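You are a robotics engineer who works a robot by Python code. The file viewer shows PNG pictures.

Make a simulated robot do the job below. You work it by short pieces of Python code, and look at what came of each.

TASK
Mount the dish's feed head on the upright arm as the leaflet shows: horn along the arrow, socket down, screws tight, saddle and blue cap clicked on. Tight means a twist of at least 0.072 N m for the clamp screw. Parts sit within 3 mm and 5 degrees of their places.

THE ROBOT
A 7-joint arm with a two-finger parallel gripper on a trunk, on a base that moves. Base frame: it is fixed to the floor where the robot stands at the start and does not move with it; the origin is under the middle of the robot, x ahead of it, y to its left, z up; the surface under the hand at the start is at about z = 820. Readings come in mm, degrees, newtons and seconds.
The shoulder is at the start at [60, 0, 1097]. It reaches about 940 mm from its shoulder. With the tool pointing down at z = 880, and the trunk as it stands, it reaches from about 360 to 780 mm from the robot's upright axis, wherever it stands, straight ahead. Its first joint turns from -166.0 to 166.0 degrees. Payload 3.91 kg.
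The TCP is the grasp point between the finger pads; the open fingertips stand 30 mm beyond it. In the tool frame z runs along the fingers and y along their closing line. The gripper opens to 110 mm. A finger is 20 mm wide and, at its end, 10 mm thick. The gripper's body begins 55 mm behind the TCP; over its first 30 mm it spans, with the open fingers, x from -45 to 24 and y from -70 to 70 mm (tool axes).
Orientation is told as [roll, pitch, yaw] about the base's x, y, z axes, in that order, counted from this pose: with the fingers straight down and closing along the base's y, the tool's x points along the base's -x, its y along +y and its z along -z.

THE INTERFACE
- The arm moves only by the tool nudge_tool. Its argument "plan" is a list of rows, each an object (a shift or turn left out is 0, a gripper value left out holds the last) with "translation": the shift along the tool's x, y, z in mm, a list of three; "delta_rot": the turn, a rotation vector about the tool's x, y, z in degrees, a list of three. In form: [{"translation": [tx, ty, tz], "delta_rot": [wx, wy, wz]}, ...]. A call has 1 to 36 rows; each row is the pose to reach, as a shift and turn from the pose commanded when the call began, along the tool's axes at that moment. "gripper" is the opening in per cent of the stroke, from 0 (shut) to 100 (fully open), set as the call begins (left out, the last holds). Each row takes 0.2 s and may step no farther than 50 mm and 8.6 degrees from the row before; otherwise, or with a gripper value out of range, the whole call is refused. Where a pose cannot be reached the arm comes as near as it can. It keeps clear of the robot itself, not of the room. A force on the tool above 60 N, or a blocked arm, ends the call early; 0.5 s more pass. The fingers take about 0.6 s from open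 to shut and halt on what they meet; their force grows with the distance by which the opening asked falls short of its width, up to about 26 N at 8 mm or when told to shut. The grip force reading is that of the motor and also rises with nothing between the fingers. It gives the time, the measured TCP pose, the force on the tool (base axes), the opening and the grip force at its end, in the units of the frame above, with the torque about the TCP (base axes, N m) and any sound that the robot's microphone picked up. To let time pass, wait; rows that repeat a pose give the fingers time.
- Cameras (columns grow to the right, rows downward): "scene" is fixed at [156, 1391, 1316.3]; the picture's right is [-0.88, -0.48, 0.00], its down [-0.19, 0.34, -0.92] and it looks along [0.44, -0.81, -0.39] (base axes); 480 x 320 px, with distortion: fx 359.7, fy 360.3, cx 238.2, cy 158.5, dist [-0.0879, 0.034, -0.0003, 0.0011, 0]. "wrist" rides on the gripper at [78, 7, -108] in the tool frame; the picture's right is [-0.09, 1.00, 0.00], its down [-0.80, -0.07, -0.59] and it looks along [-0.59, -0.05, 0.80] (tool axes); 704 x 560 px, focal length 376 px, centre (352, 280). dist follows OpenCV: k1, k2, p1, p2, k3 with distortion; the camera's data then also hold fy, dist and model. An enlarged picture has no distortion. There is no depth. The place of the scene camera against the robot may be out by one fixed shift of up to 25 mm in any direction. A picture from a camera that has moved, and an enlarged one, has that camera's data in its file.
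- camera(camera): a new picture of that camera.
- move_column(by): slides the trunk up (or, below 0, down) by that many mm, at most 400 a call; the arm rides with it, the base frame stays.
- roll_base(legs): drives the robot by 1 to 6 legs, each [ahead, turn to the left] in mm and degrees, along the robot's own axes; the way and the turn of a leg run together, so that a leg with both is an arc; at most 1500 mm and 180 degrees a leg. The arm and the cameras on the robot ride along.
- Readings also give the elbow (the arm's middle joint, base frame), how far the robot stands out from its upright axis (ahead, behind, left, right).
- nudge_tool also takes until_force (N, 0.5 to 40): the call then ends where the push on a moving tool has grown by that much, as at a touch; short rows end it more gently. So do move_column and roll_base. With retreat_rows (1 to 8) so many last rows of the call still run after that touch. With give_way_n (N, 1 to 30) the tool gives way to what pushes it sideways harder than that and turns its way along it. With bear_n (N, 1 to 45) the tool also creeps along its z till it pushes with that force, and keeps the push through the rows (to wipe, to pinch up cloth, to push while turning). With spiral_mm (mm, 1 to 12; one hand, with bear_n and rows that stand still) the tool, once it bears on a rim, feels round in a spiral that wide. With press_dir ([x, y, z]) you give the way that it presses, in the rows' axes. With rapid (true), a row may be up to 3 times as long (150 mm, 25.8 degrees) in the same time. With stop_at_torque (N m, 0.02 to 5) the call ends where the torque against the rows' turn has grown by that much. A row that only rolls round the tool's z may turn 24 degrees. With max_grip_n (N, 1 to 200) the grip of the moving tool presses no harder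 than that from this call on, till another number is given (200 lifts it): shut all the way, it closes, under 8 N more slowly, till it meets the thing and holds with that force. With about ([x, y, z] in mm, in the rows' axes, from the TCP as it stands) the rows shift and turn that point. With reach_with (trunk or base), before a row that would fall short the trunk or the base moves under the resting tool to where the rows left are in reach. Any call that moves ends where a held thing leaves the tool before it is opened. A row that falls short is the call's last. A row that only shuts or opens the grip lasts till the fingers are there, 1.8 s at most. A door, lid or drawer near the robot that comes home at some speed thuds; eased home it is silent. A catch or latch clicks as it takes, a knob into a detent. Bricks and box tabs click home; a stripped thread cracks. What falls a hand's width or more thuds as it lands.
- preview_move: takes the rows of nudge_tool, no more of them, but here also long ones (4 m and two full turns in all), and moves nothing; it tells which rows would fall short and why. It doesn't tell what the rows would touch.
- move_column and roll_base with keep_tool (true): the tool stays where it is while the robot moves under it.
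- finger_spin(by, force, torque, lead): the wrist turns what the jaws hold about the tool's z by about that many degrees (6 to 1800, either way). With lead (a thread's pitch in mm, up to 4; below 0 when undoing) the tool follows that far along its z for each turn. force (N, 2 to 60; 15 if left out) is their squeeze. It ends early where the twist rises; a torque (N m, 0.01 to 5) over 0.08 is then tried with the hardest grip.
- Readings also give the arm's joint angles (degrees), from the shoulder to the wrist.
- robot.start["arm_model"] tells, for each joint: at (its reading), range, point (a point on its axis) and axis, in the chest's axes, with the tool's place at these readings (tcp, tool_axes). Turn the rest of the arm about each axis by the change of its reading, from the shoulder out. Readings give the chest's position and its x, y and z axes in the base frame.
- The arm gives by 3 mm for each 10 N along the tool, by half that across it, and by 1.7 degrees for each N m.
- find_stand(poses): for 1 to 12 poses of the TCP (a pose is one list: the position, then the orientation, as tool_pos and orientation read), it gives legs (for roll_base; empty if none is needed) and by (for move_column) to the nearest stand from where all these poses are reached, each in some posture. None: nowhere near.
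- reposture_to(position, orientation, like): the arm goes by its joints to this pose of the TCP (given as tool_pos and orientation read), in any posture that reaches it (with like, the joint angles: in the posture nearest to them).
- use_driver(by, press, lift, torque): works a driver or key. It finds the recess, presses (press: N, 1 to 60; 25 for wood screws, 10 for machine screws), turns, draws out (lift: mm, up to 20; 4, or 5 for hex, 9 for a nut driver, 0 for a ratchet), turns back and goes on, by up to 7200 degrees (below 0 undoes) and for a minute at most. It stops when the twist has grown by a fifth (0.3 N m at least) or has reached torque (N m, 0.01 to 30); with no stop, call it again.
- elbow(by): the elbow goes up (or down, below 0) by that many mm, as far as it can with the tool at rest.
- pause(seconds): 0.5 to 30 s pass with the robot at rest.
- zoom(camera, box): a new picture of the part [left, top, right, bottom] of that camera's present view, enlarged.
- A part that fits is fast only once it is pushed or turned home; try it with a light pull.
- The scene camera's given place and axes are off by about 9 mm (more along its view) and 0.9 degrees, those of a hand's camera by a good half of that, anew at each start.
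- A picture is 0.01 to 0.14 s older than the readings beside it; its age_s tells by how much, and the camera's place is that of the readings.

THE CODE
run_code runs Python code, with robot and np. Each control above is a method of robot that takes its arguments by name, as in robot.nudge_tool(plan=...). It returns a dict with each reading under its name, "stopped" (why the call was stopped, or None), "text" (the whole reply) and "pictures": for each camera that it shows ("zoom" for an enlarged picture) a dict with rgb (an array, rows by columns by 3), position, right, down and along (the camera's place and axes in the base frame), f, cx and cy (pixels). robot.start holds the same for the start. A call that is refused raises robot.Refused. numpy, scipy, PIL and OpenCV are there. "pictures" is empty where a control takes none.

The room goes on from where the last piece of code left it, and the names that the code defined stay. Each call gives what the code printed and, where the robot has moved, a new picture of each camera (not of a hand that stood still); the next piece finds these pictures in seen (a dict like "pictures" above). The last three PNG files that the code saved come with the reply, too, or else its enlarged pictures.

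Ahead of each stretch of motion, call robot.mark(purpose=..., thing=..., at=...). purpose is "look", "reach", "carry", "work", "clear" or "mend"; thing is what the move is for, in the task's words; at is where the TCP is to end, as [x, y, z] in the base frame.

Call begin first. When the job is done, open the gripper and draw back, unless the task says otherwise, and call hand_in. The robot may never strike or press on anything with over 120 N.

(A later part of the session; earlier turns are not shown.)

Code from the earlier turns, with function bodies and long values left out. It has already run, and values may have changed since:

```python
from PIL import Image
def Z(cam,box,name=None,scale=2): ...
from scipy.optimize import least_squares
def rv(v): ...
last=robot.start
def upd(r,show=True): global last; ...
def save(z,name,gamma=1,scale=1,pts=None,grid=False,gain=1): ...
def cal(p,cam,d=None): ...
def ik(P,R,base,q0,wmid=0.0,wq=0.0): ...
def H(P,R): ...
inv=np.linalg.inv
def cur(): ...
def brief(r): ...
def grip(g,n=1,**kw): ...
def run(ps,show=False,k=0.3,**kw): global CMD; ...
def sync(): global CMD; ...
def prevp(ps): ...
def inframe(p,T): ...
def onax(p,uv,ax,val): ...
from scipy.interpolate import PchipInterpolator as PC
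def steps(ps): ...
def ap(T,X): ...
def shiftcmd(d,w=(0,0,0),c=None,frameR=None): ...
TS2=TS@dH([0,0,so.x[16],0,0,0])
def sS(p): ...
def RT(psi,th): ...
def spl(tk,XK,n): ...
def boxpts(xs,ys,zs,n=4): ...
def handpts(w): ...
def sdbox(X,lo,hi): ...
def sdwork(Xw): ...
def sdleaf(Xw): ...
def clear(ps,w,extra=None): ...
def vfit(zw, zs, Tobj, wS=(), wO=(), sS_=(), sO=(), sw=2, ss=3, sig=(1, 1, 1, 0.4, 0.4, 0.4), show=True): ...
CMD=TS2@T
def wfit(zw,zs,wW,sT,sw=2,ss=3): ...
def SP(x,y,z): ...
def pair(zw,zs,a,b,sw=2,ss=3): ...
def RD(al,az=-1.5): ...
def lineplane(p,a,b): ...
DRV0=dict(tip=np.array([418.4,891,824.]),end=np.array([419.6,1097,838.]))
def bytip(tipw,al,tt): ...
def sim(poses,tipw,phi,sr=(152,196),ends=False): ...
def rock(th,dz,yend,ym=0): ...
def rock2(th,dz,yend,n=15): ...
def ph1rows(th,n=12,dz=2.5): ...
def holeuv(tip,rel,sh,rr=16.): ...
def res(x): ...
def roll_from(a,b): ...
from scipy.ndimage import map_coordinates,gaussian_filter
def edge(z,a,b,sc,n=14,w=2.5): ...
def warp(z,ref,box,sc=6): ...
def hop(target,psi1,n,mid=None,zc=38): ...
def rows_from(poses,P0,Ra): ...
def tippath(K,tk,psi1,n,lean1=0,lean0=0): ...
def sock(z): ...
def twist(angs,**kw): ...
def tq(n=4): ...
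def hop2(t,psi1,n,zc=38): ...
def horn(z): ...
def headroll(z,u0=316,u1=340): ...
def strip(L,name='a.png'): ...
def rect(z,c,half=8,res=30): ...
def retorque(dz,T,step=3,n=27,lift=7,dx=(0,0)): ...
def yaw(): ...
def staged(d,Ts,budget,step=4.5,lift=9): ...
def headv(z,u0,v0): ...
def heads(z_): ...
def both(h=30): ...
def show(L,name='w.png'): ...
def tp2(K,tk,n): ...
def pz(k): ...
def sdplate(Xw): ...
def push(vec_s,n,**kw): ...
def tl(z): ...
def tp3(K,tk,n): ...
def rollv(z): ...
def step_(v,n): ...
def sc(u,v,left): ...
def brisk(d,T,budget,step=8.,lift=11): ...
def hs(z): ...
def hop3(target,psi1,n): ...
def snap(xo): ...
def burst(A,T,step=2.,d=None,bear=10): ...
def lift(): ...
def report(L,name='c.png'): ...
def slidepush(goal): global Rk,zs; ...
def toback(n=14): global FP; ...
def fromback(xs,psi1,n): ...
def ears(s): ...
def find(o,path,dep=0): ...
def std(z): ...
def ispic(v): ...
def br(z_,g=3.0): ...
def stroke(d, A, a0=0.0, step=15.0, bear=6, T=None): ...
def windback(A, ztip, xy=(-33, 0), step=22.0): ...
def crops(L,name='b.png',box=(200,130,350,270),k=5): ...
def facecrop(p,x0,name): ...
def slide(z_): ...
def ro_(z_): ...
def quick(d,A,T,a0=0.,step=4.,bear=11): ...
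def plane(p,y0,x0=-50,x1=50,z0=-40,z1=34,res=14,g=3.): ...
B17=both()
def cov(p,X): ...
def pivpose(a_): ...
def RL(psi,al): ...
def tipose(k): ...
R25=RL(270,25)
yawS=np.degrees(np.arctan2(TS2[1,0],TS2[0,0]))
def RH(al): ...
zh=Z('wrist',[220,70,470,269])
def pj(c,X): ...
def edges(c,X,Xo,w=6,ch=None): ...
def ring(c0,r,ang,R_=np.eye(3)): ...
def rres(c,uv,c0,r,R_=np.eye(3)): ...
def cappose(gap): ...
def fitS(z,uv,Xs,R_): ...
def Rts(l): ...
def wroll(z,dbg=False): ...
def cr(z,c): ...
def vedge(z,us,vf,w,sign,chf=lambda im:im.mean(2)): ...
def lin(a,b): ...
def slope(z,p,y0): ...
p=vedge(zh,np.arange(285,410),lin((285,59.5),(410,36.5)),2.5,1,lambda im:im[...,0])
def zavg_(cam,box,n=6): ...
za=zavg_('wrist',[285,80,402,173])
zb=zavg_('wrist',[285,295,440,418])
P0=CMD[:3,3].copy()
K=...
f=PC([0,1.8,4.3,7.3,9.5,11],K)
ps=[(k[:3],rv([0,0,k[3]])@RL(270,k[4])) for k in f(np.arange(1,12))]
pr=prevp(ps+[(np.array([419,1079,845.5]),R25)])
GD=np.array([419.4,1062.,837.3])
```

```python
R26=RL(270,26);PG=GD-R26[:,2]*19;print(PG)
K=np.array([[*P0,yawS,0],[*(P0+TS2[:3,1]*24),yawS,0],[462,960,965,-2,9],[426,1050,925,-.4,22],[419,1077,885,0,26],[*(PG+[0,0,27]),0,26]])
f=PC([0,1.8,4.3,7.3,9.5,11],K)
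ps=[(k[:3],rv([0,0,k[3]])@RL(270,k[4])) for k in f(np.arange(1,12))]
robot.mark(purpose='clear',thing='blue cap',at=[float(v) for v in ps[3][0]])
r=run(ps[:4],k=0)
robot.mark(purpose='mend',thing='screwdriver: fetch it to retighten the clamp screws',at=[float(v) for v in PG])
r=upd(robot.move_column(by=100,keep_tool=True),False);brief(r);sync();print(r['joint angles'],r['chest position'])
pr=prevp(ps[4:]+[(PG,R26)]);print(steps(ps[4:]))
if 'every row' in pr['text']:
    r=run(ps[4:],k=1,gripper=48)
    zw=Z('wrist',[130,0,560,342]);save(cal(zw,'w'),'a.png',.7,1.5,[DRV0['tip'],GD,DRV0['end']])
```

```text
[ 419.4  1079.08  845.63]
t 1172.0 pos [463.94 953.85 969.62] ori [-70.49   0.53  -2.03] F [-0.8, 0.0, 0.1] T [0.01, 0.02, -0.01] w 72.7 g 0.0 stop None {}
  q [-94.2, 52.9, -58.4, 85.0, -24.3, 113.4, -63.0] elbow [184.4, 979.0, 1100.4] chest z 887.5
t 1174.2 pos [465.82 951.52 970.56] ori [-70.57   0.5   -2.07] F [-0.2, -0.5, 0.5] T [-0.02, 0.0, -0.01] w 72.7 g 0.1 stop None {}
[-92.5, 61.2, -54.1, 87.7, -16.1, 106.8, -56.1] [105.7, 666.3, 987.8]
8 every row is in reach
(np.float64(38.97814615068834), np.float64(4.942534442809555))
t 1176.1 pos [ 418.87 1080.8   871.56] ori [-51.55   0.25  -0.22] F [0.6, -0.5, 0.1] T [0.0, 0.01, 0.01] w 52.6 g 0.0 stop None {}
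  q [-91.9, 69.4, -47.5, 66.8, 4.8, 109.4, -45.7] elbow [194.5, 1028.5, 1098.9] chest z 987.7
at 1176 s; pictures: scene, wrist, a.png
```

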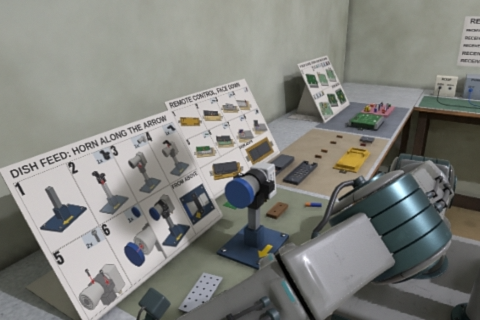

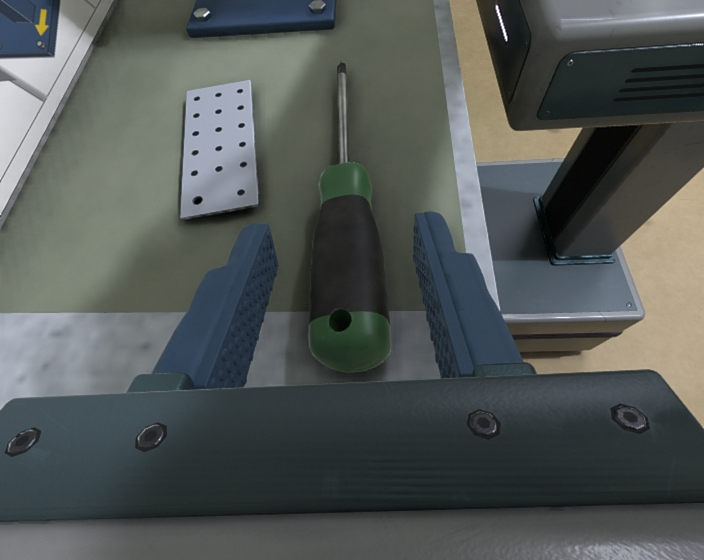

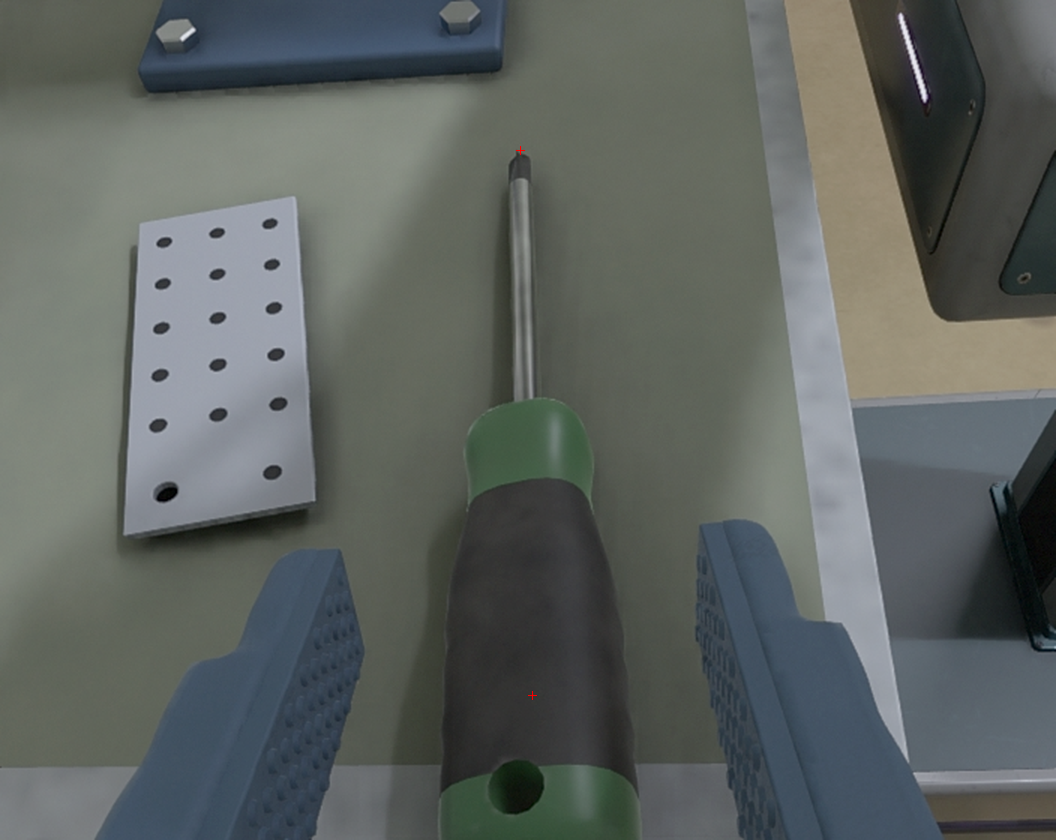

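```python
sync();P0=CMD[:3,3].copy();PG=np.array([418.9,1079.1,845.6])
ps=[(P0+(PG-P0)*u,R26) for u in (.19,.38,.57,.75,.9,1)]
r=run(ps,k=1,until_force=3)
if not r['stopped']:
    r=grip(0);sync();TG=CMD.copy()
zw=Z('wrist',[130,0,560,342]);save(cal(zw,'w'),'a.png',.7,1.5,[DRV0['tip'],GD,DRV0['end']])
zt=Z('wrist',[300,0,390,72],'b.png',1)
```

```text
t 1177.8 pos [ 417.82 1077.13  847.29] ori [-52.01   0.08   0.41] F [-0.3, 0.8, -0.4] T [0.01, 0.03, -0.02] w 52.6 g 0.0 stop None {}
  q [-91.7, 71.4, -46.3, 67.0, 5.3, 107.5, -44.4] elbow [191.9, 1033.5, 1083.7] chest z 987.7
t 1178.3 pos [ 418.72 1078.23  847.16] ori [-52.1    0.36   0.39] F [-0.4, 0.5, -0.1] T [-0.02, -0.02, -0.04] w 32.5 g 26.0 stop None {'mean force': [-0.37, 0.72, 0.44]}
at 1178 s; pictures: scene, wrist, a.png, b.png
```

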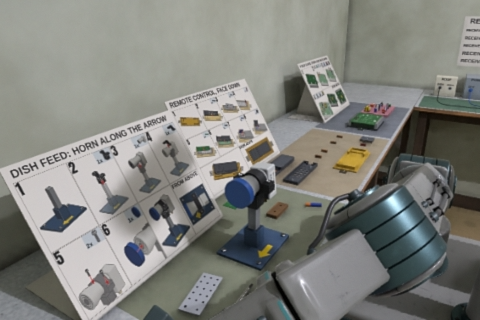

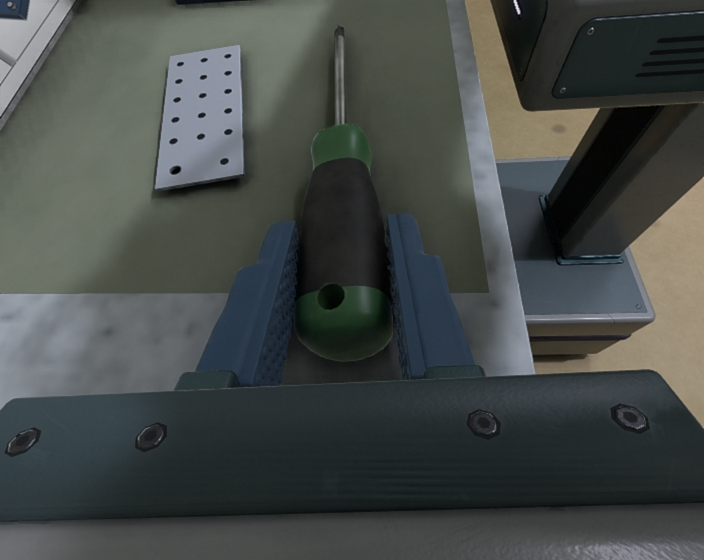

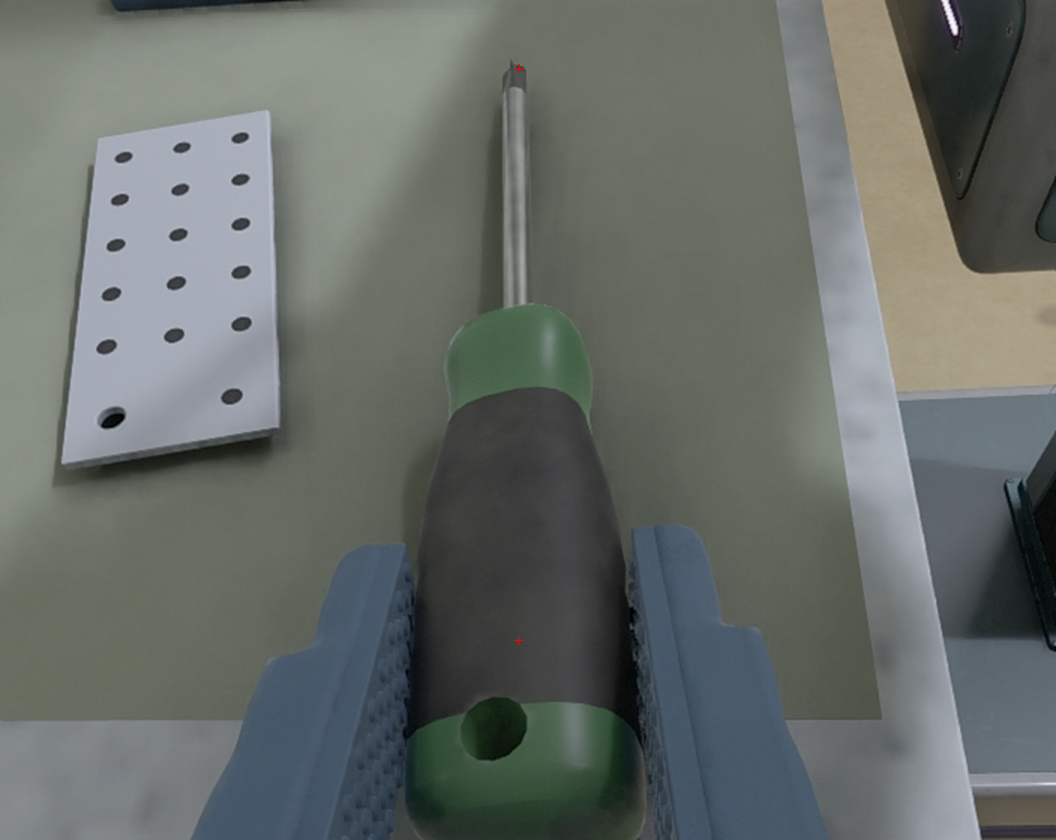

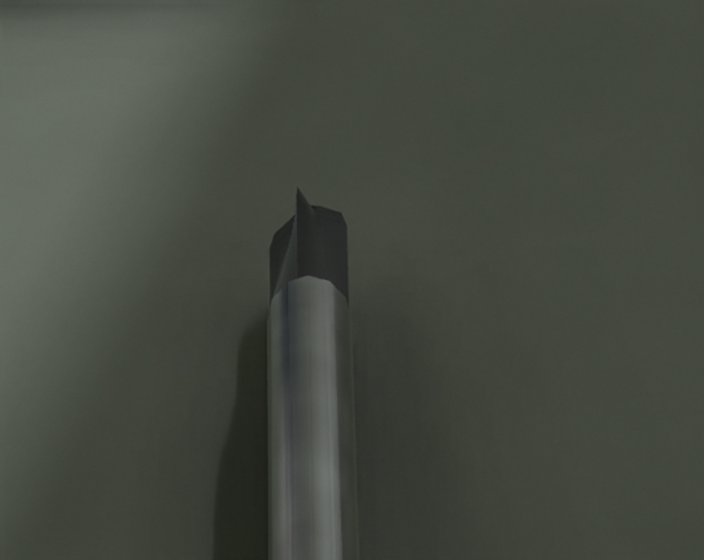

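```python
TT=ap(inv(TG),[419.3,889.3,823.7]);gT=ap(inv(TG),[418.9,1062,837.3]);AX=(TT-gT)/np.linalg.norm(TT-gT);print(TT,gT,AX,np.degrees(np.arctan2(AX[0],AX[2])))
Rdrv=rv([0,np.degrees(np.arctan2(AX[0],AX[2])),0])
def dpose(k): R_=RL(k[3],k[4])@Rdrv.T;return (np.array(k[:3])-R_@TT,R_)
drv=np.array([TT-AX*s_ for s_ in np.linspace(0,100,34)])
a0=np.degrees(np.arcsin(-(TG[:3,:3]@AX)[2]));t0=ap(TG,TT);print(a0)
K=np.array([[*t0,270,a0],[419.3,890,838,270,a0+2],[424,890,930,270,28],[450,878,1020,271,58],[490,815,1034,274,83],[*SP(33,2,30),276,90],[*SP(33,0,18),276,90]])
f=PC([0,1.6,5.6,10,13.8,16.4,18],K)
ps=[dpose(k) for k in f(np.arange(1,19))]
print(steps(ps));a=clear(ps,33,drv);print(a[:,0].round());pr=prevp(ps)
if 'every row' in pr['text'] and steps(ps)[0]<50 and steps(ps)[1]<8.6 and a[:,0].min()>9:
    robot.mark(purpose='mend',thing='clamp screw: bring the screwdriver to it again',at=[float(v) for v in ps[-1][0]])
    r=run(ps+[ps[-1]],k=1)
    zw=Z('wrist',[305,0,375,56],'a.png',2);zs=Z('scene',[220,150,300,203],'b.png',3);print(headroll(zs,306,345),heads(zs))
    zs2=Z('scene',[180,80,300,200]);save(cal(zs2,'s'),'c.png',.8,2,[ap(H(*cur()),TT)+[0,0,s_] for s_ in (0,50,100,150,200)])
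```

```text
[ 61.41  -0.03 180.2 ] [-1.78 -0.14 18.9 ] [0.36 0.   0.93] 21.392043579162532
4.502696708738903
(np.float64(46.91992961204122), np.float64(7.48475005818486))
clearance work/leaflet/table [ 12.   149.49  11.33] [17  0  0]
[105. 105. 104.  85.  68.  58.  53.  49.  44.  41.  34.  26.  27.  27.  19.  17.  13.  12.]
18 every row is in reach
t 1182.4 pos [ 506.67  763.05 1188.35] ori [33.16 -0.27  6.15] F [-0.7, -0.2, 0.0] T [-0.01, 0.01, 0.0] w 32.5 g 25.7 stop None {}
  q [-95.6, -25.3, -64.3, 100.7, -3.4, 81.7, -65.8] elbow [208.9, 520.3, 1341.2] chest z 988.6
roll 4.75  slide -0.17 near 71.06 far 57.83
at 1182 s; pictures: scene, wrist, a.png, b.png, c.png
```

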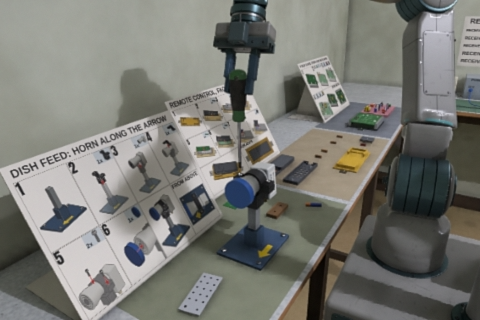

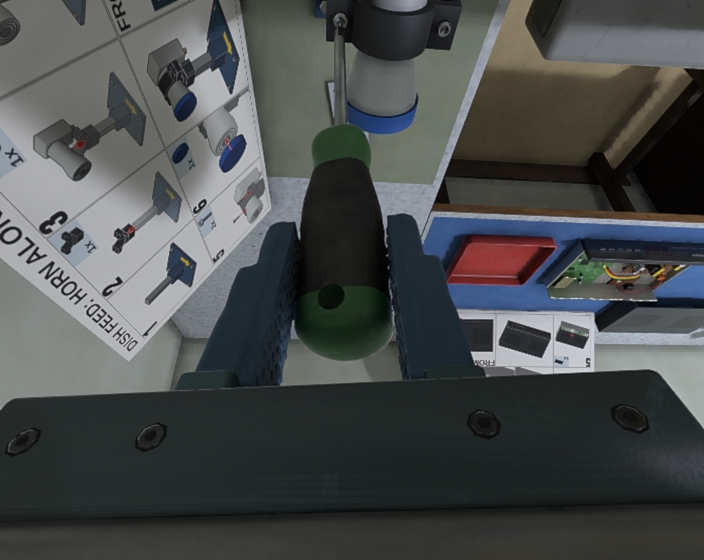

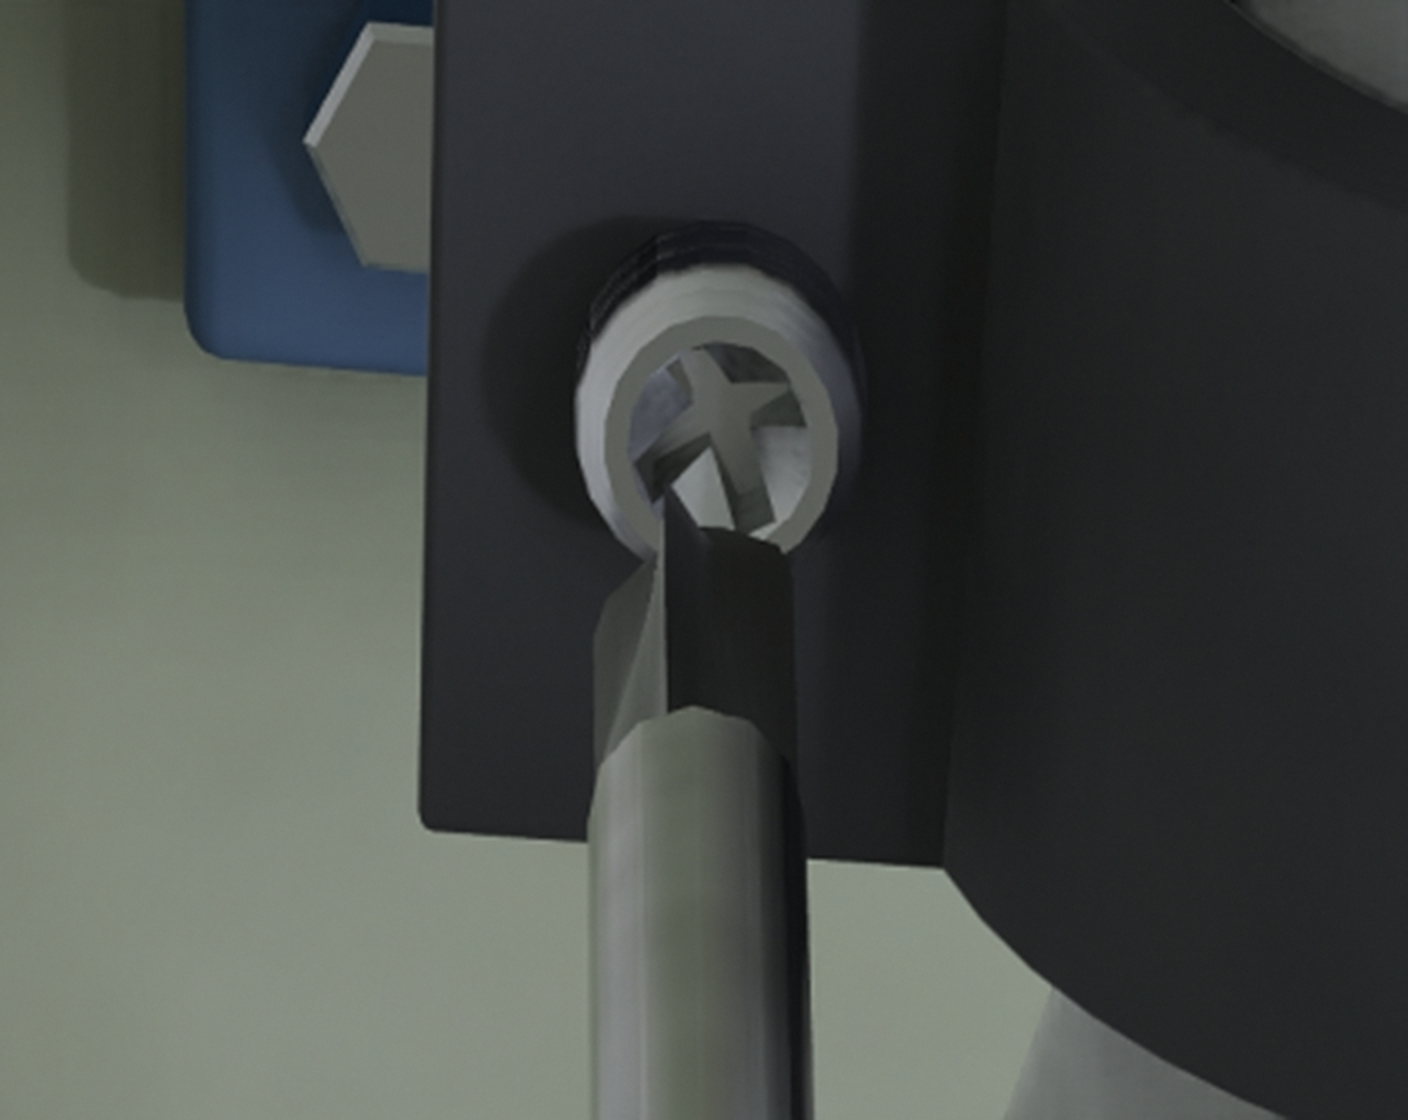

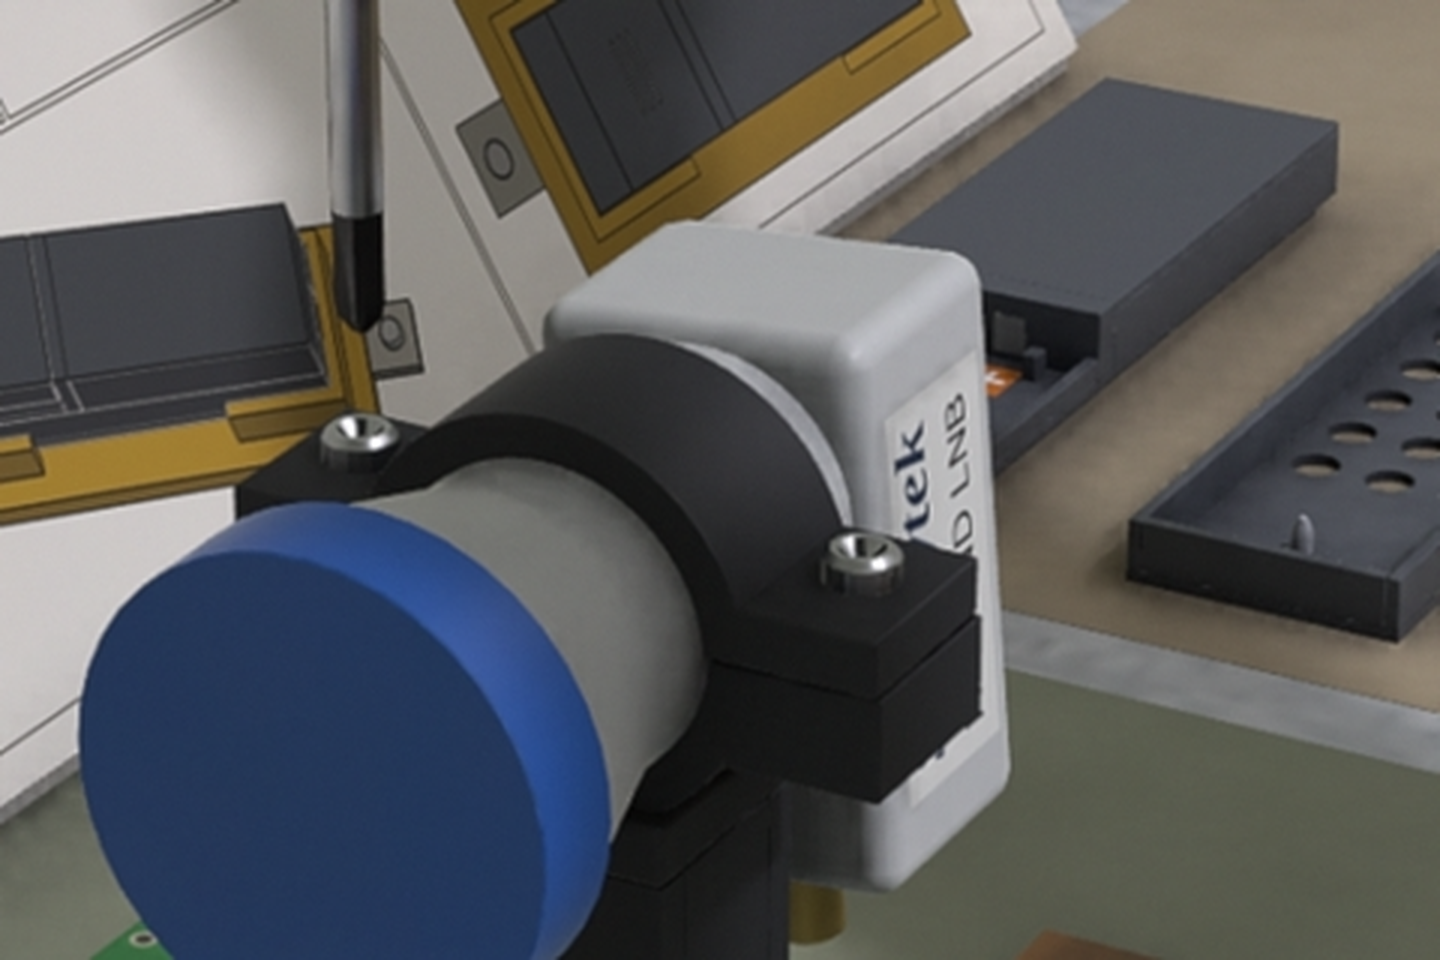

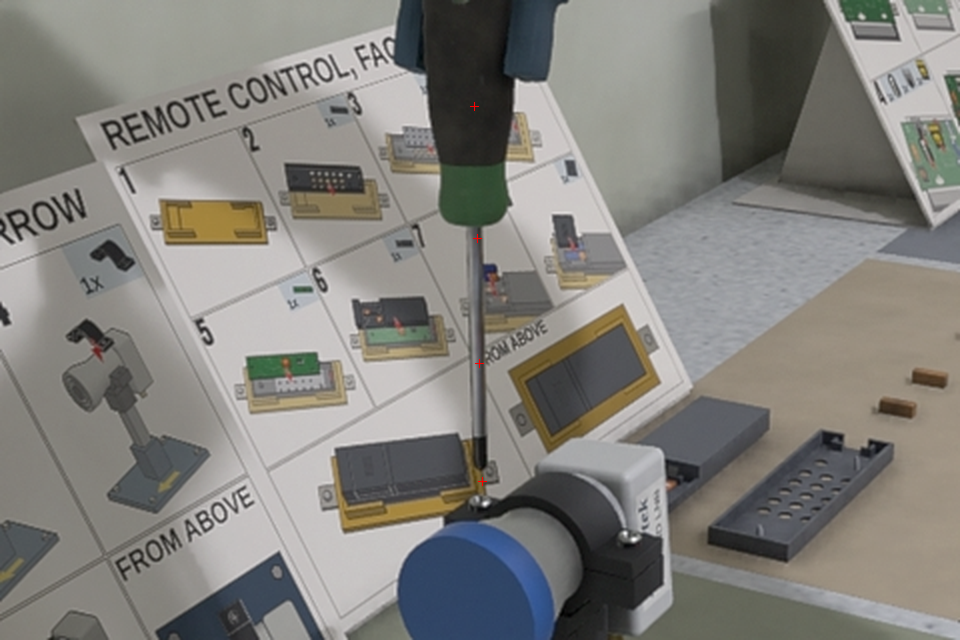

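```python
Xh=pair(zw,zs,(721,441),(360,428));Xj=pair(zw,zs,(695,817),(356,212));Xt=pair(zw,zs,(698,545),(359,334));print(Xh,Xj,Xt)
Tt=H(*cur());off=np.array([33,0,11.7])-Xh[0]
print('tip in tool',ap(inv(Tt),ap(TS2,Xt[0]+off)),TT,'axis',TS2[:3,:3].T@Tt[:3,:3]@AX*57.3)
def both2():
    out=[]
    W=cal(robot.camera(camera='wrist')['pictures']['wrist'],'w')
    for x_ in (-33,33):
        u,v=pj({k:(np.array(W[k]) if k in('position','right','down','along') else W[k]) for k in W},SP(x_,0,12))[0]
        t=int(max(0,v-28));out.append(Z('wrist',[int(u-35),t,int(u+35),t+56]))
    return out
B18=both2();show([B17,B18])
```

```text
(array([32.21,  0.22, 11.99]), array([ 0.27, -0.45, -0.2 ])) (array([33.21, -1.48, 38.59]), array([ 0.27, -0.44, -0.22])) (array([33.16, -1.68, 23.07]), array([ 0.32, -0.52, -0.24]))
tip in tool [ 61.63  -1.4  176.57] [ 61.41  -0.03 180.2 ] axis [  0.08  -0.22 -57.3 ]
at 1182 s; pictures: w.png
```

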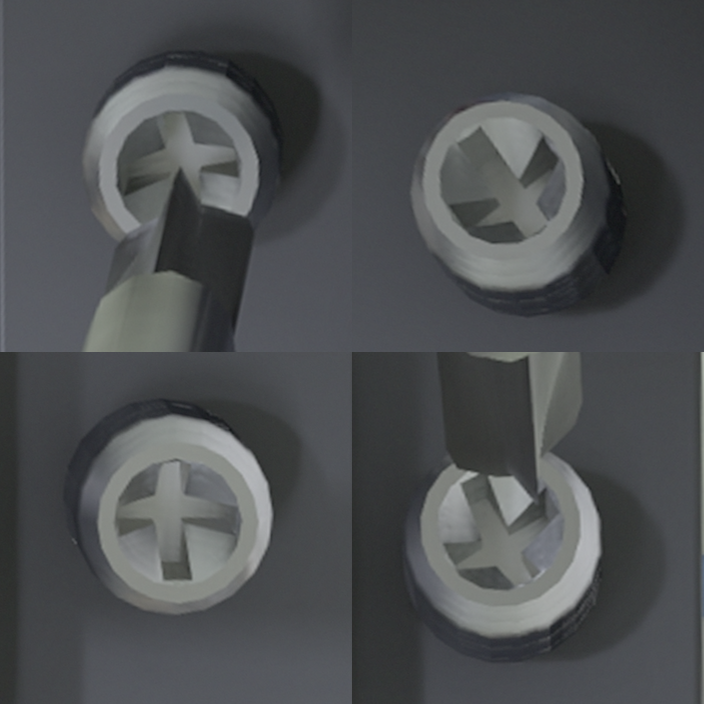

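```python
TT=np.array([61.6,-1.3,176.6]);sync()
d=CMD[:3,:3].T@TS2[:3,:3]@(Xh[0]-Xt[0]+[0,-.05,2.5])
r=upd(robot.nudge_tool(plan=[dict(translation=[float(v) for v in d*u]) for u in (.5,.9,1)]),False);sync()
zw=Z('wrist',[305,0,375,56],'a.png',2);zs=Z('scene',[220,150,300,203],'b.png',3);print(headroll(zs,306,345),heads(zs),r['force'])
```

```text
roll 4.75  slide -0.18 near 71.06 far 57.83 [0.1, 0.4, -1.0]
at 1183 s; pictures: scene, wrist, a.png, b.png
```

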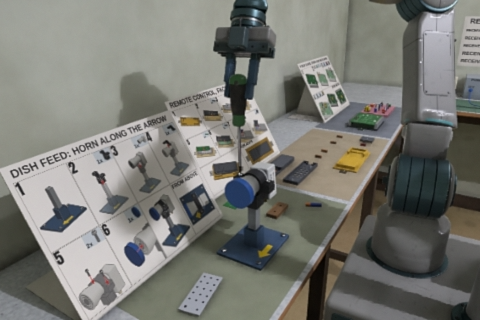

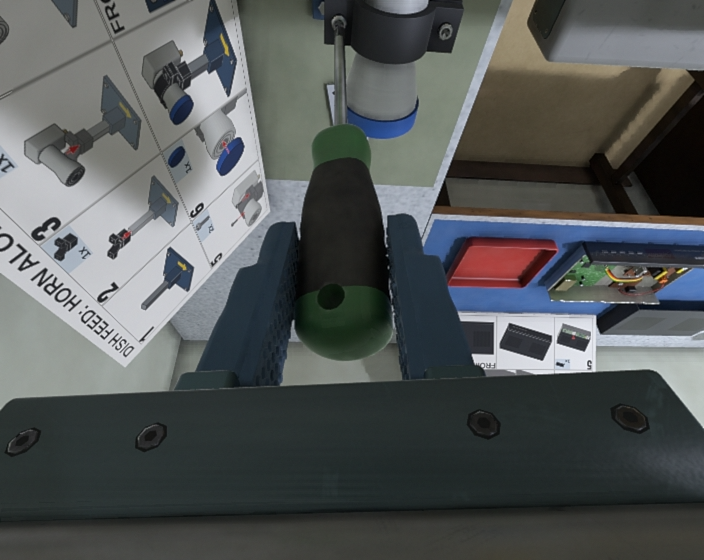

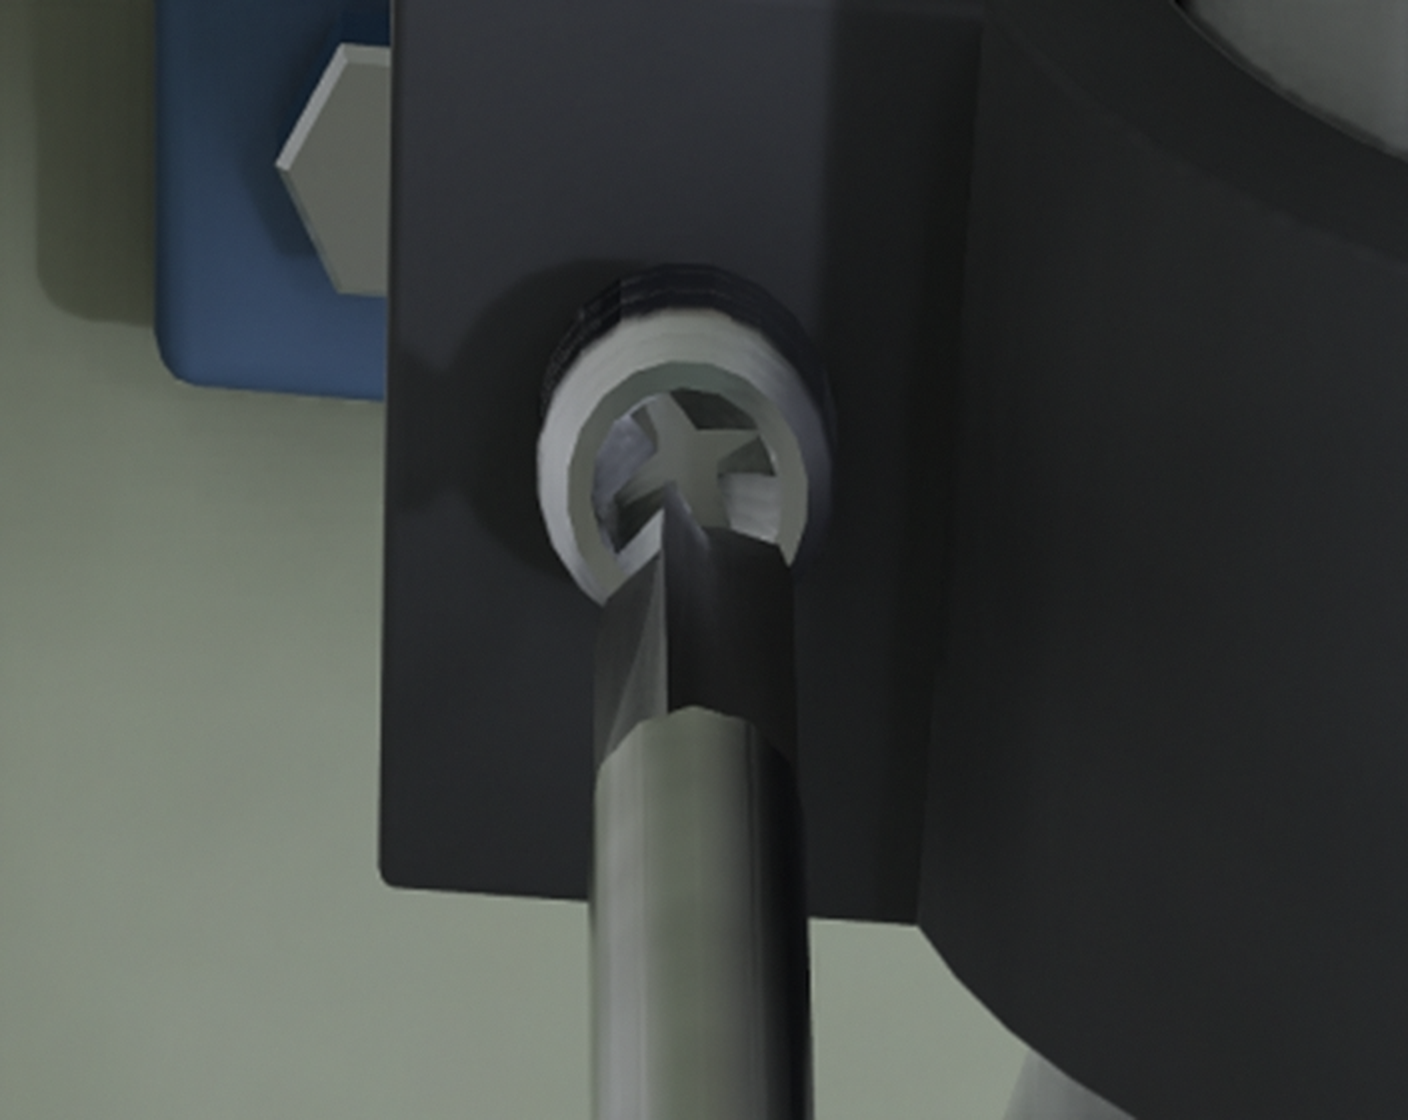

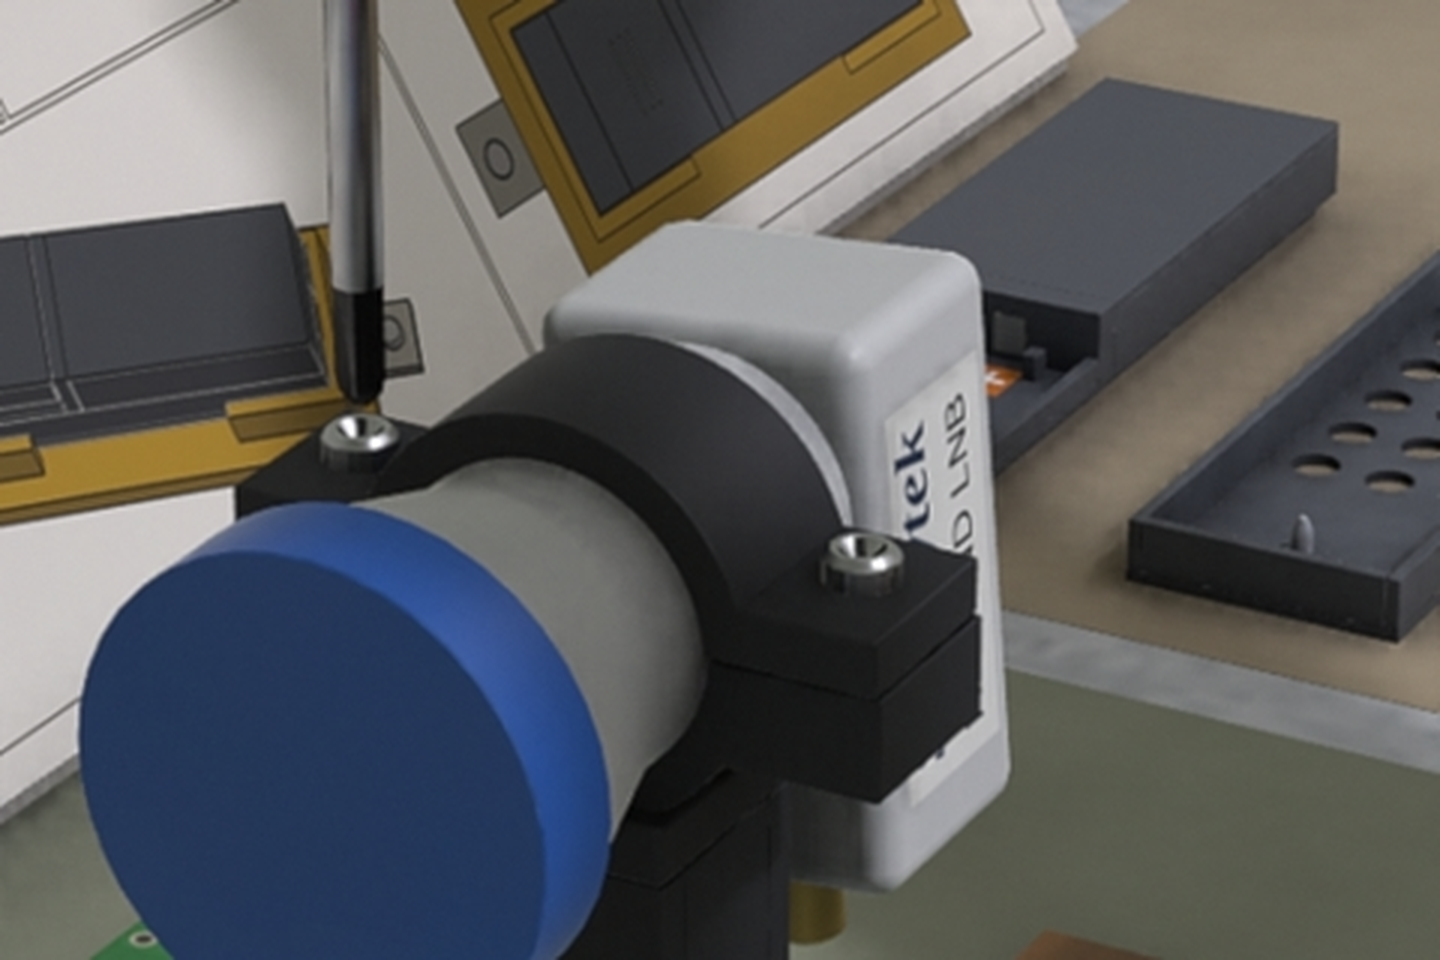

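```python
Xh=pair(zw,zs,(687,490),(360,428))[0];Xj=pair(zw,zs,(695,817),(357,288))[0];Xt=Xj-[0,0,15.5];print(Xh-Xt)
def dpsi(): R_=cur()[1]@Rdrv;return np.degrees(np.arctan2(R_[1,0],R_[0,0]))%360
def turn2(A,T,dS=None,step=2.5,bear=10,a0=0.):
    R_=cur()[1];dn=R_.T@np.array([0,0,-1.]);y0=dpsi();rows=[]
    if dS is not None:
        lat=R_.T@TS2[:3,:3]@np.array([dS[0],dS[1],0]);dz=-dS[2]+3
        rows=[dict(translation=(lat+dn*dz*t).tolist(),delta_rot=(dn*a0).tolist()) for t in (.3,.7,1,1)];base=lat+dn*dz
    else: base=dn*2.
    rows+=[dict(translation=base.tolist(),delta_rot=(dn*(a0+step*i)).tolist()) for i in range(1,int(A/step)+1)]
    r=upd(robot.nudge_tool(plan=rows,about=TT.tolist(),bear_n=bear,press_dir=dn.tolist(),stop_at_torque=T),False)
    print('T',T,'turned %.1f'%(y0-dpsi()),'psi %.1f'%dpsi(),r['t'],r['force'],r['ft_torque'],(r['stopped'] or '')[:34],r.get('heard'),'tip',ap(inv(TS2),ap(H(*cur()),TT)));return r
def lift2(L=9):
    dn=cur()[1].T@np.array([0,0,-1.]);L=L+(0 if last['stopped'] else 3)
    r=upd(robot.nudge_tool(plan=[dict(translation=(-dn*L*t).tolist()) for t in (.6,1)]),False);sync();print('lift',r['t'],r['force'],r.get('heard'));return r
robot.mark(purpose='mend',thing='clamp screw: retighten',at=[float(v) for v in cur()[0]-[0,0,5]])
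r=turn2(40,.08,Xh-Xt)
if r['stopped']: r=turn2(35,.19)
lift2()
zw=Z('wrist',[305,0,375,56],'a.png',2);zs=Z('scene',[220,150,300,203],'b.png',3);print(headroll(zs,306,345),heads(zs))
try: B19=both2();show([B17,B18,B19])
except Exception as e: print(e)
```

```text
[ 0.24 -0.53 -2.65]
T 0.08 turned 39.7 psi 236.2 1188.7 [-0.5, -1.4, 9.1] [-0.03, -0.12, -0.07]  None tip [35.31 -0.71  9.75]
lift 1189.6 [0.3, -0.1, -0.5] None
roll 4.82  slide -0.14 near 71.06 far 57.86
at 1190 s; pictures: scene, wrist, a.png, b.png, w.png
```

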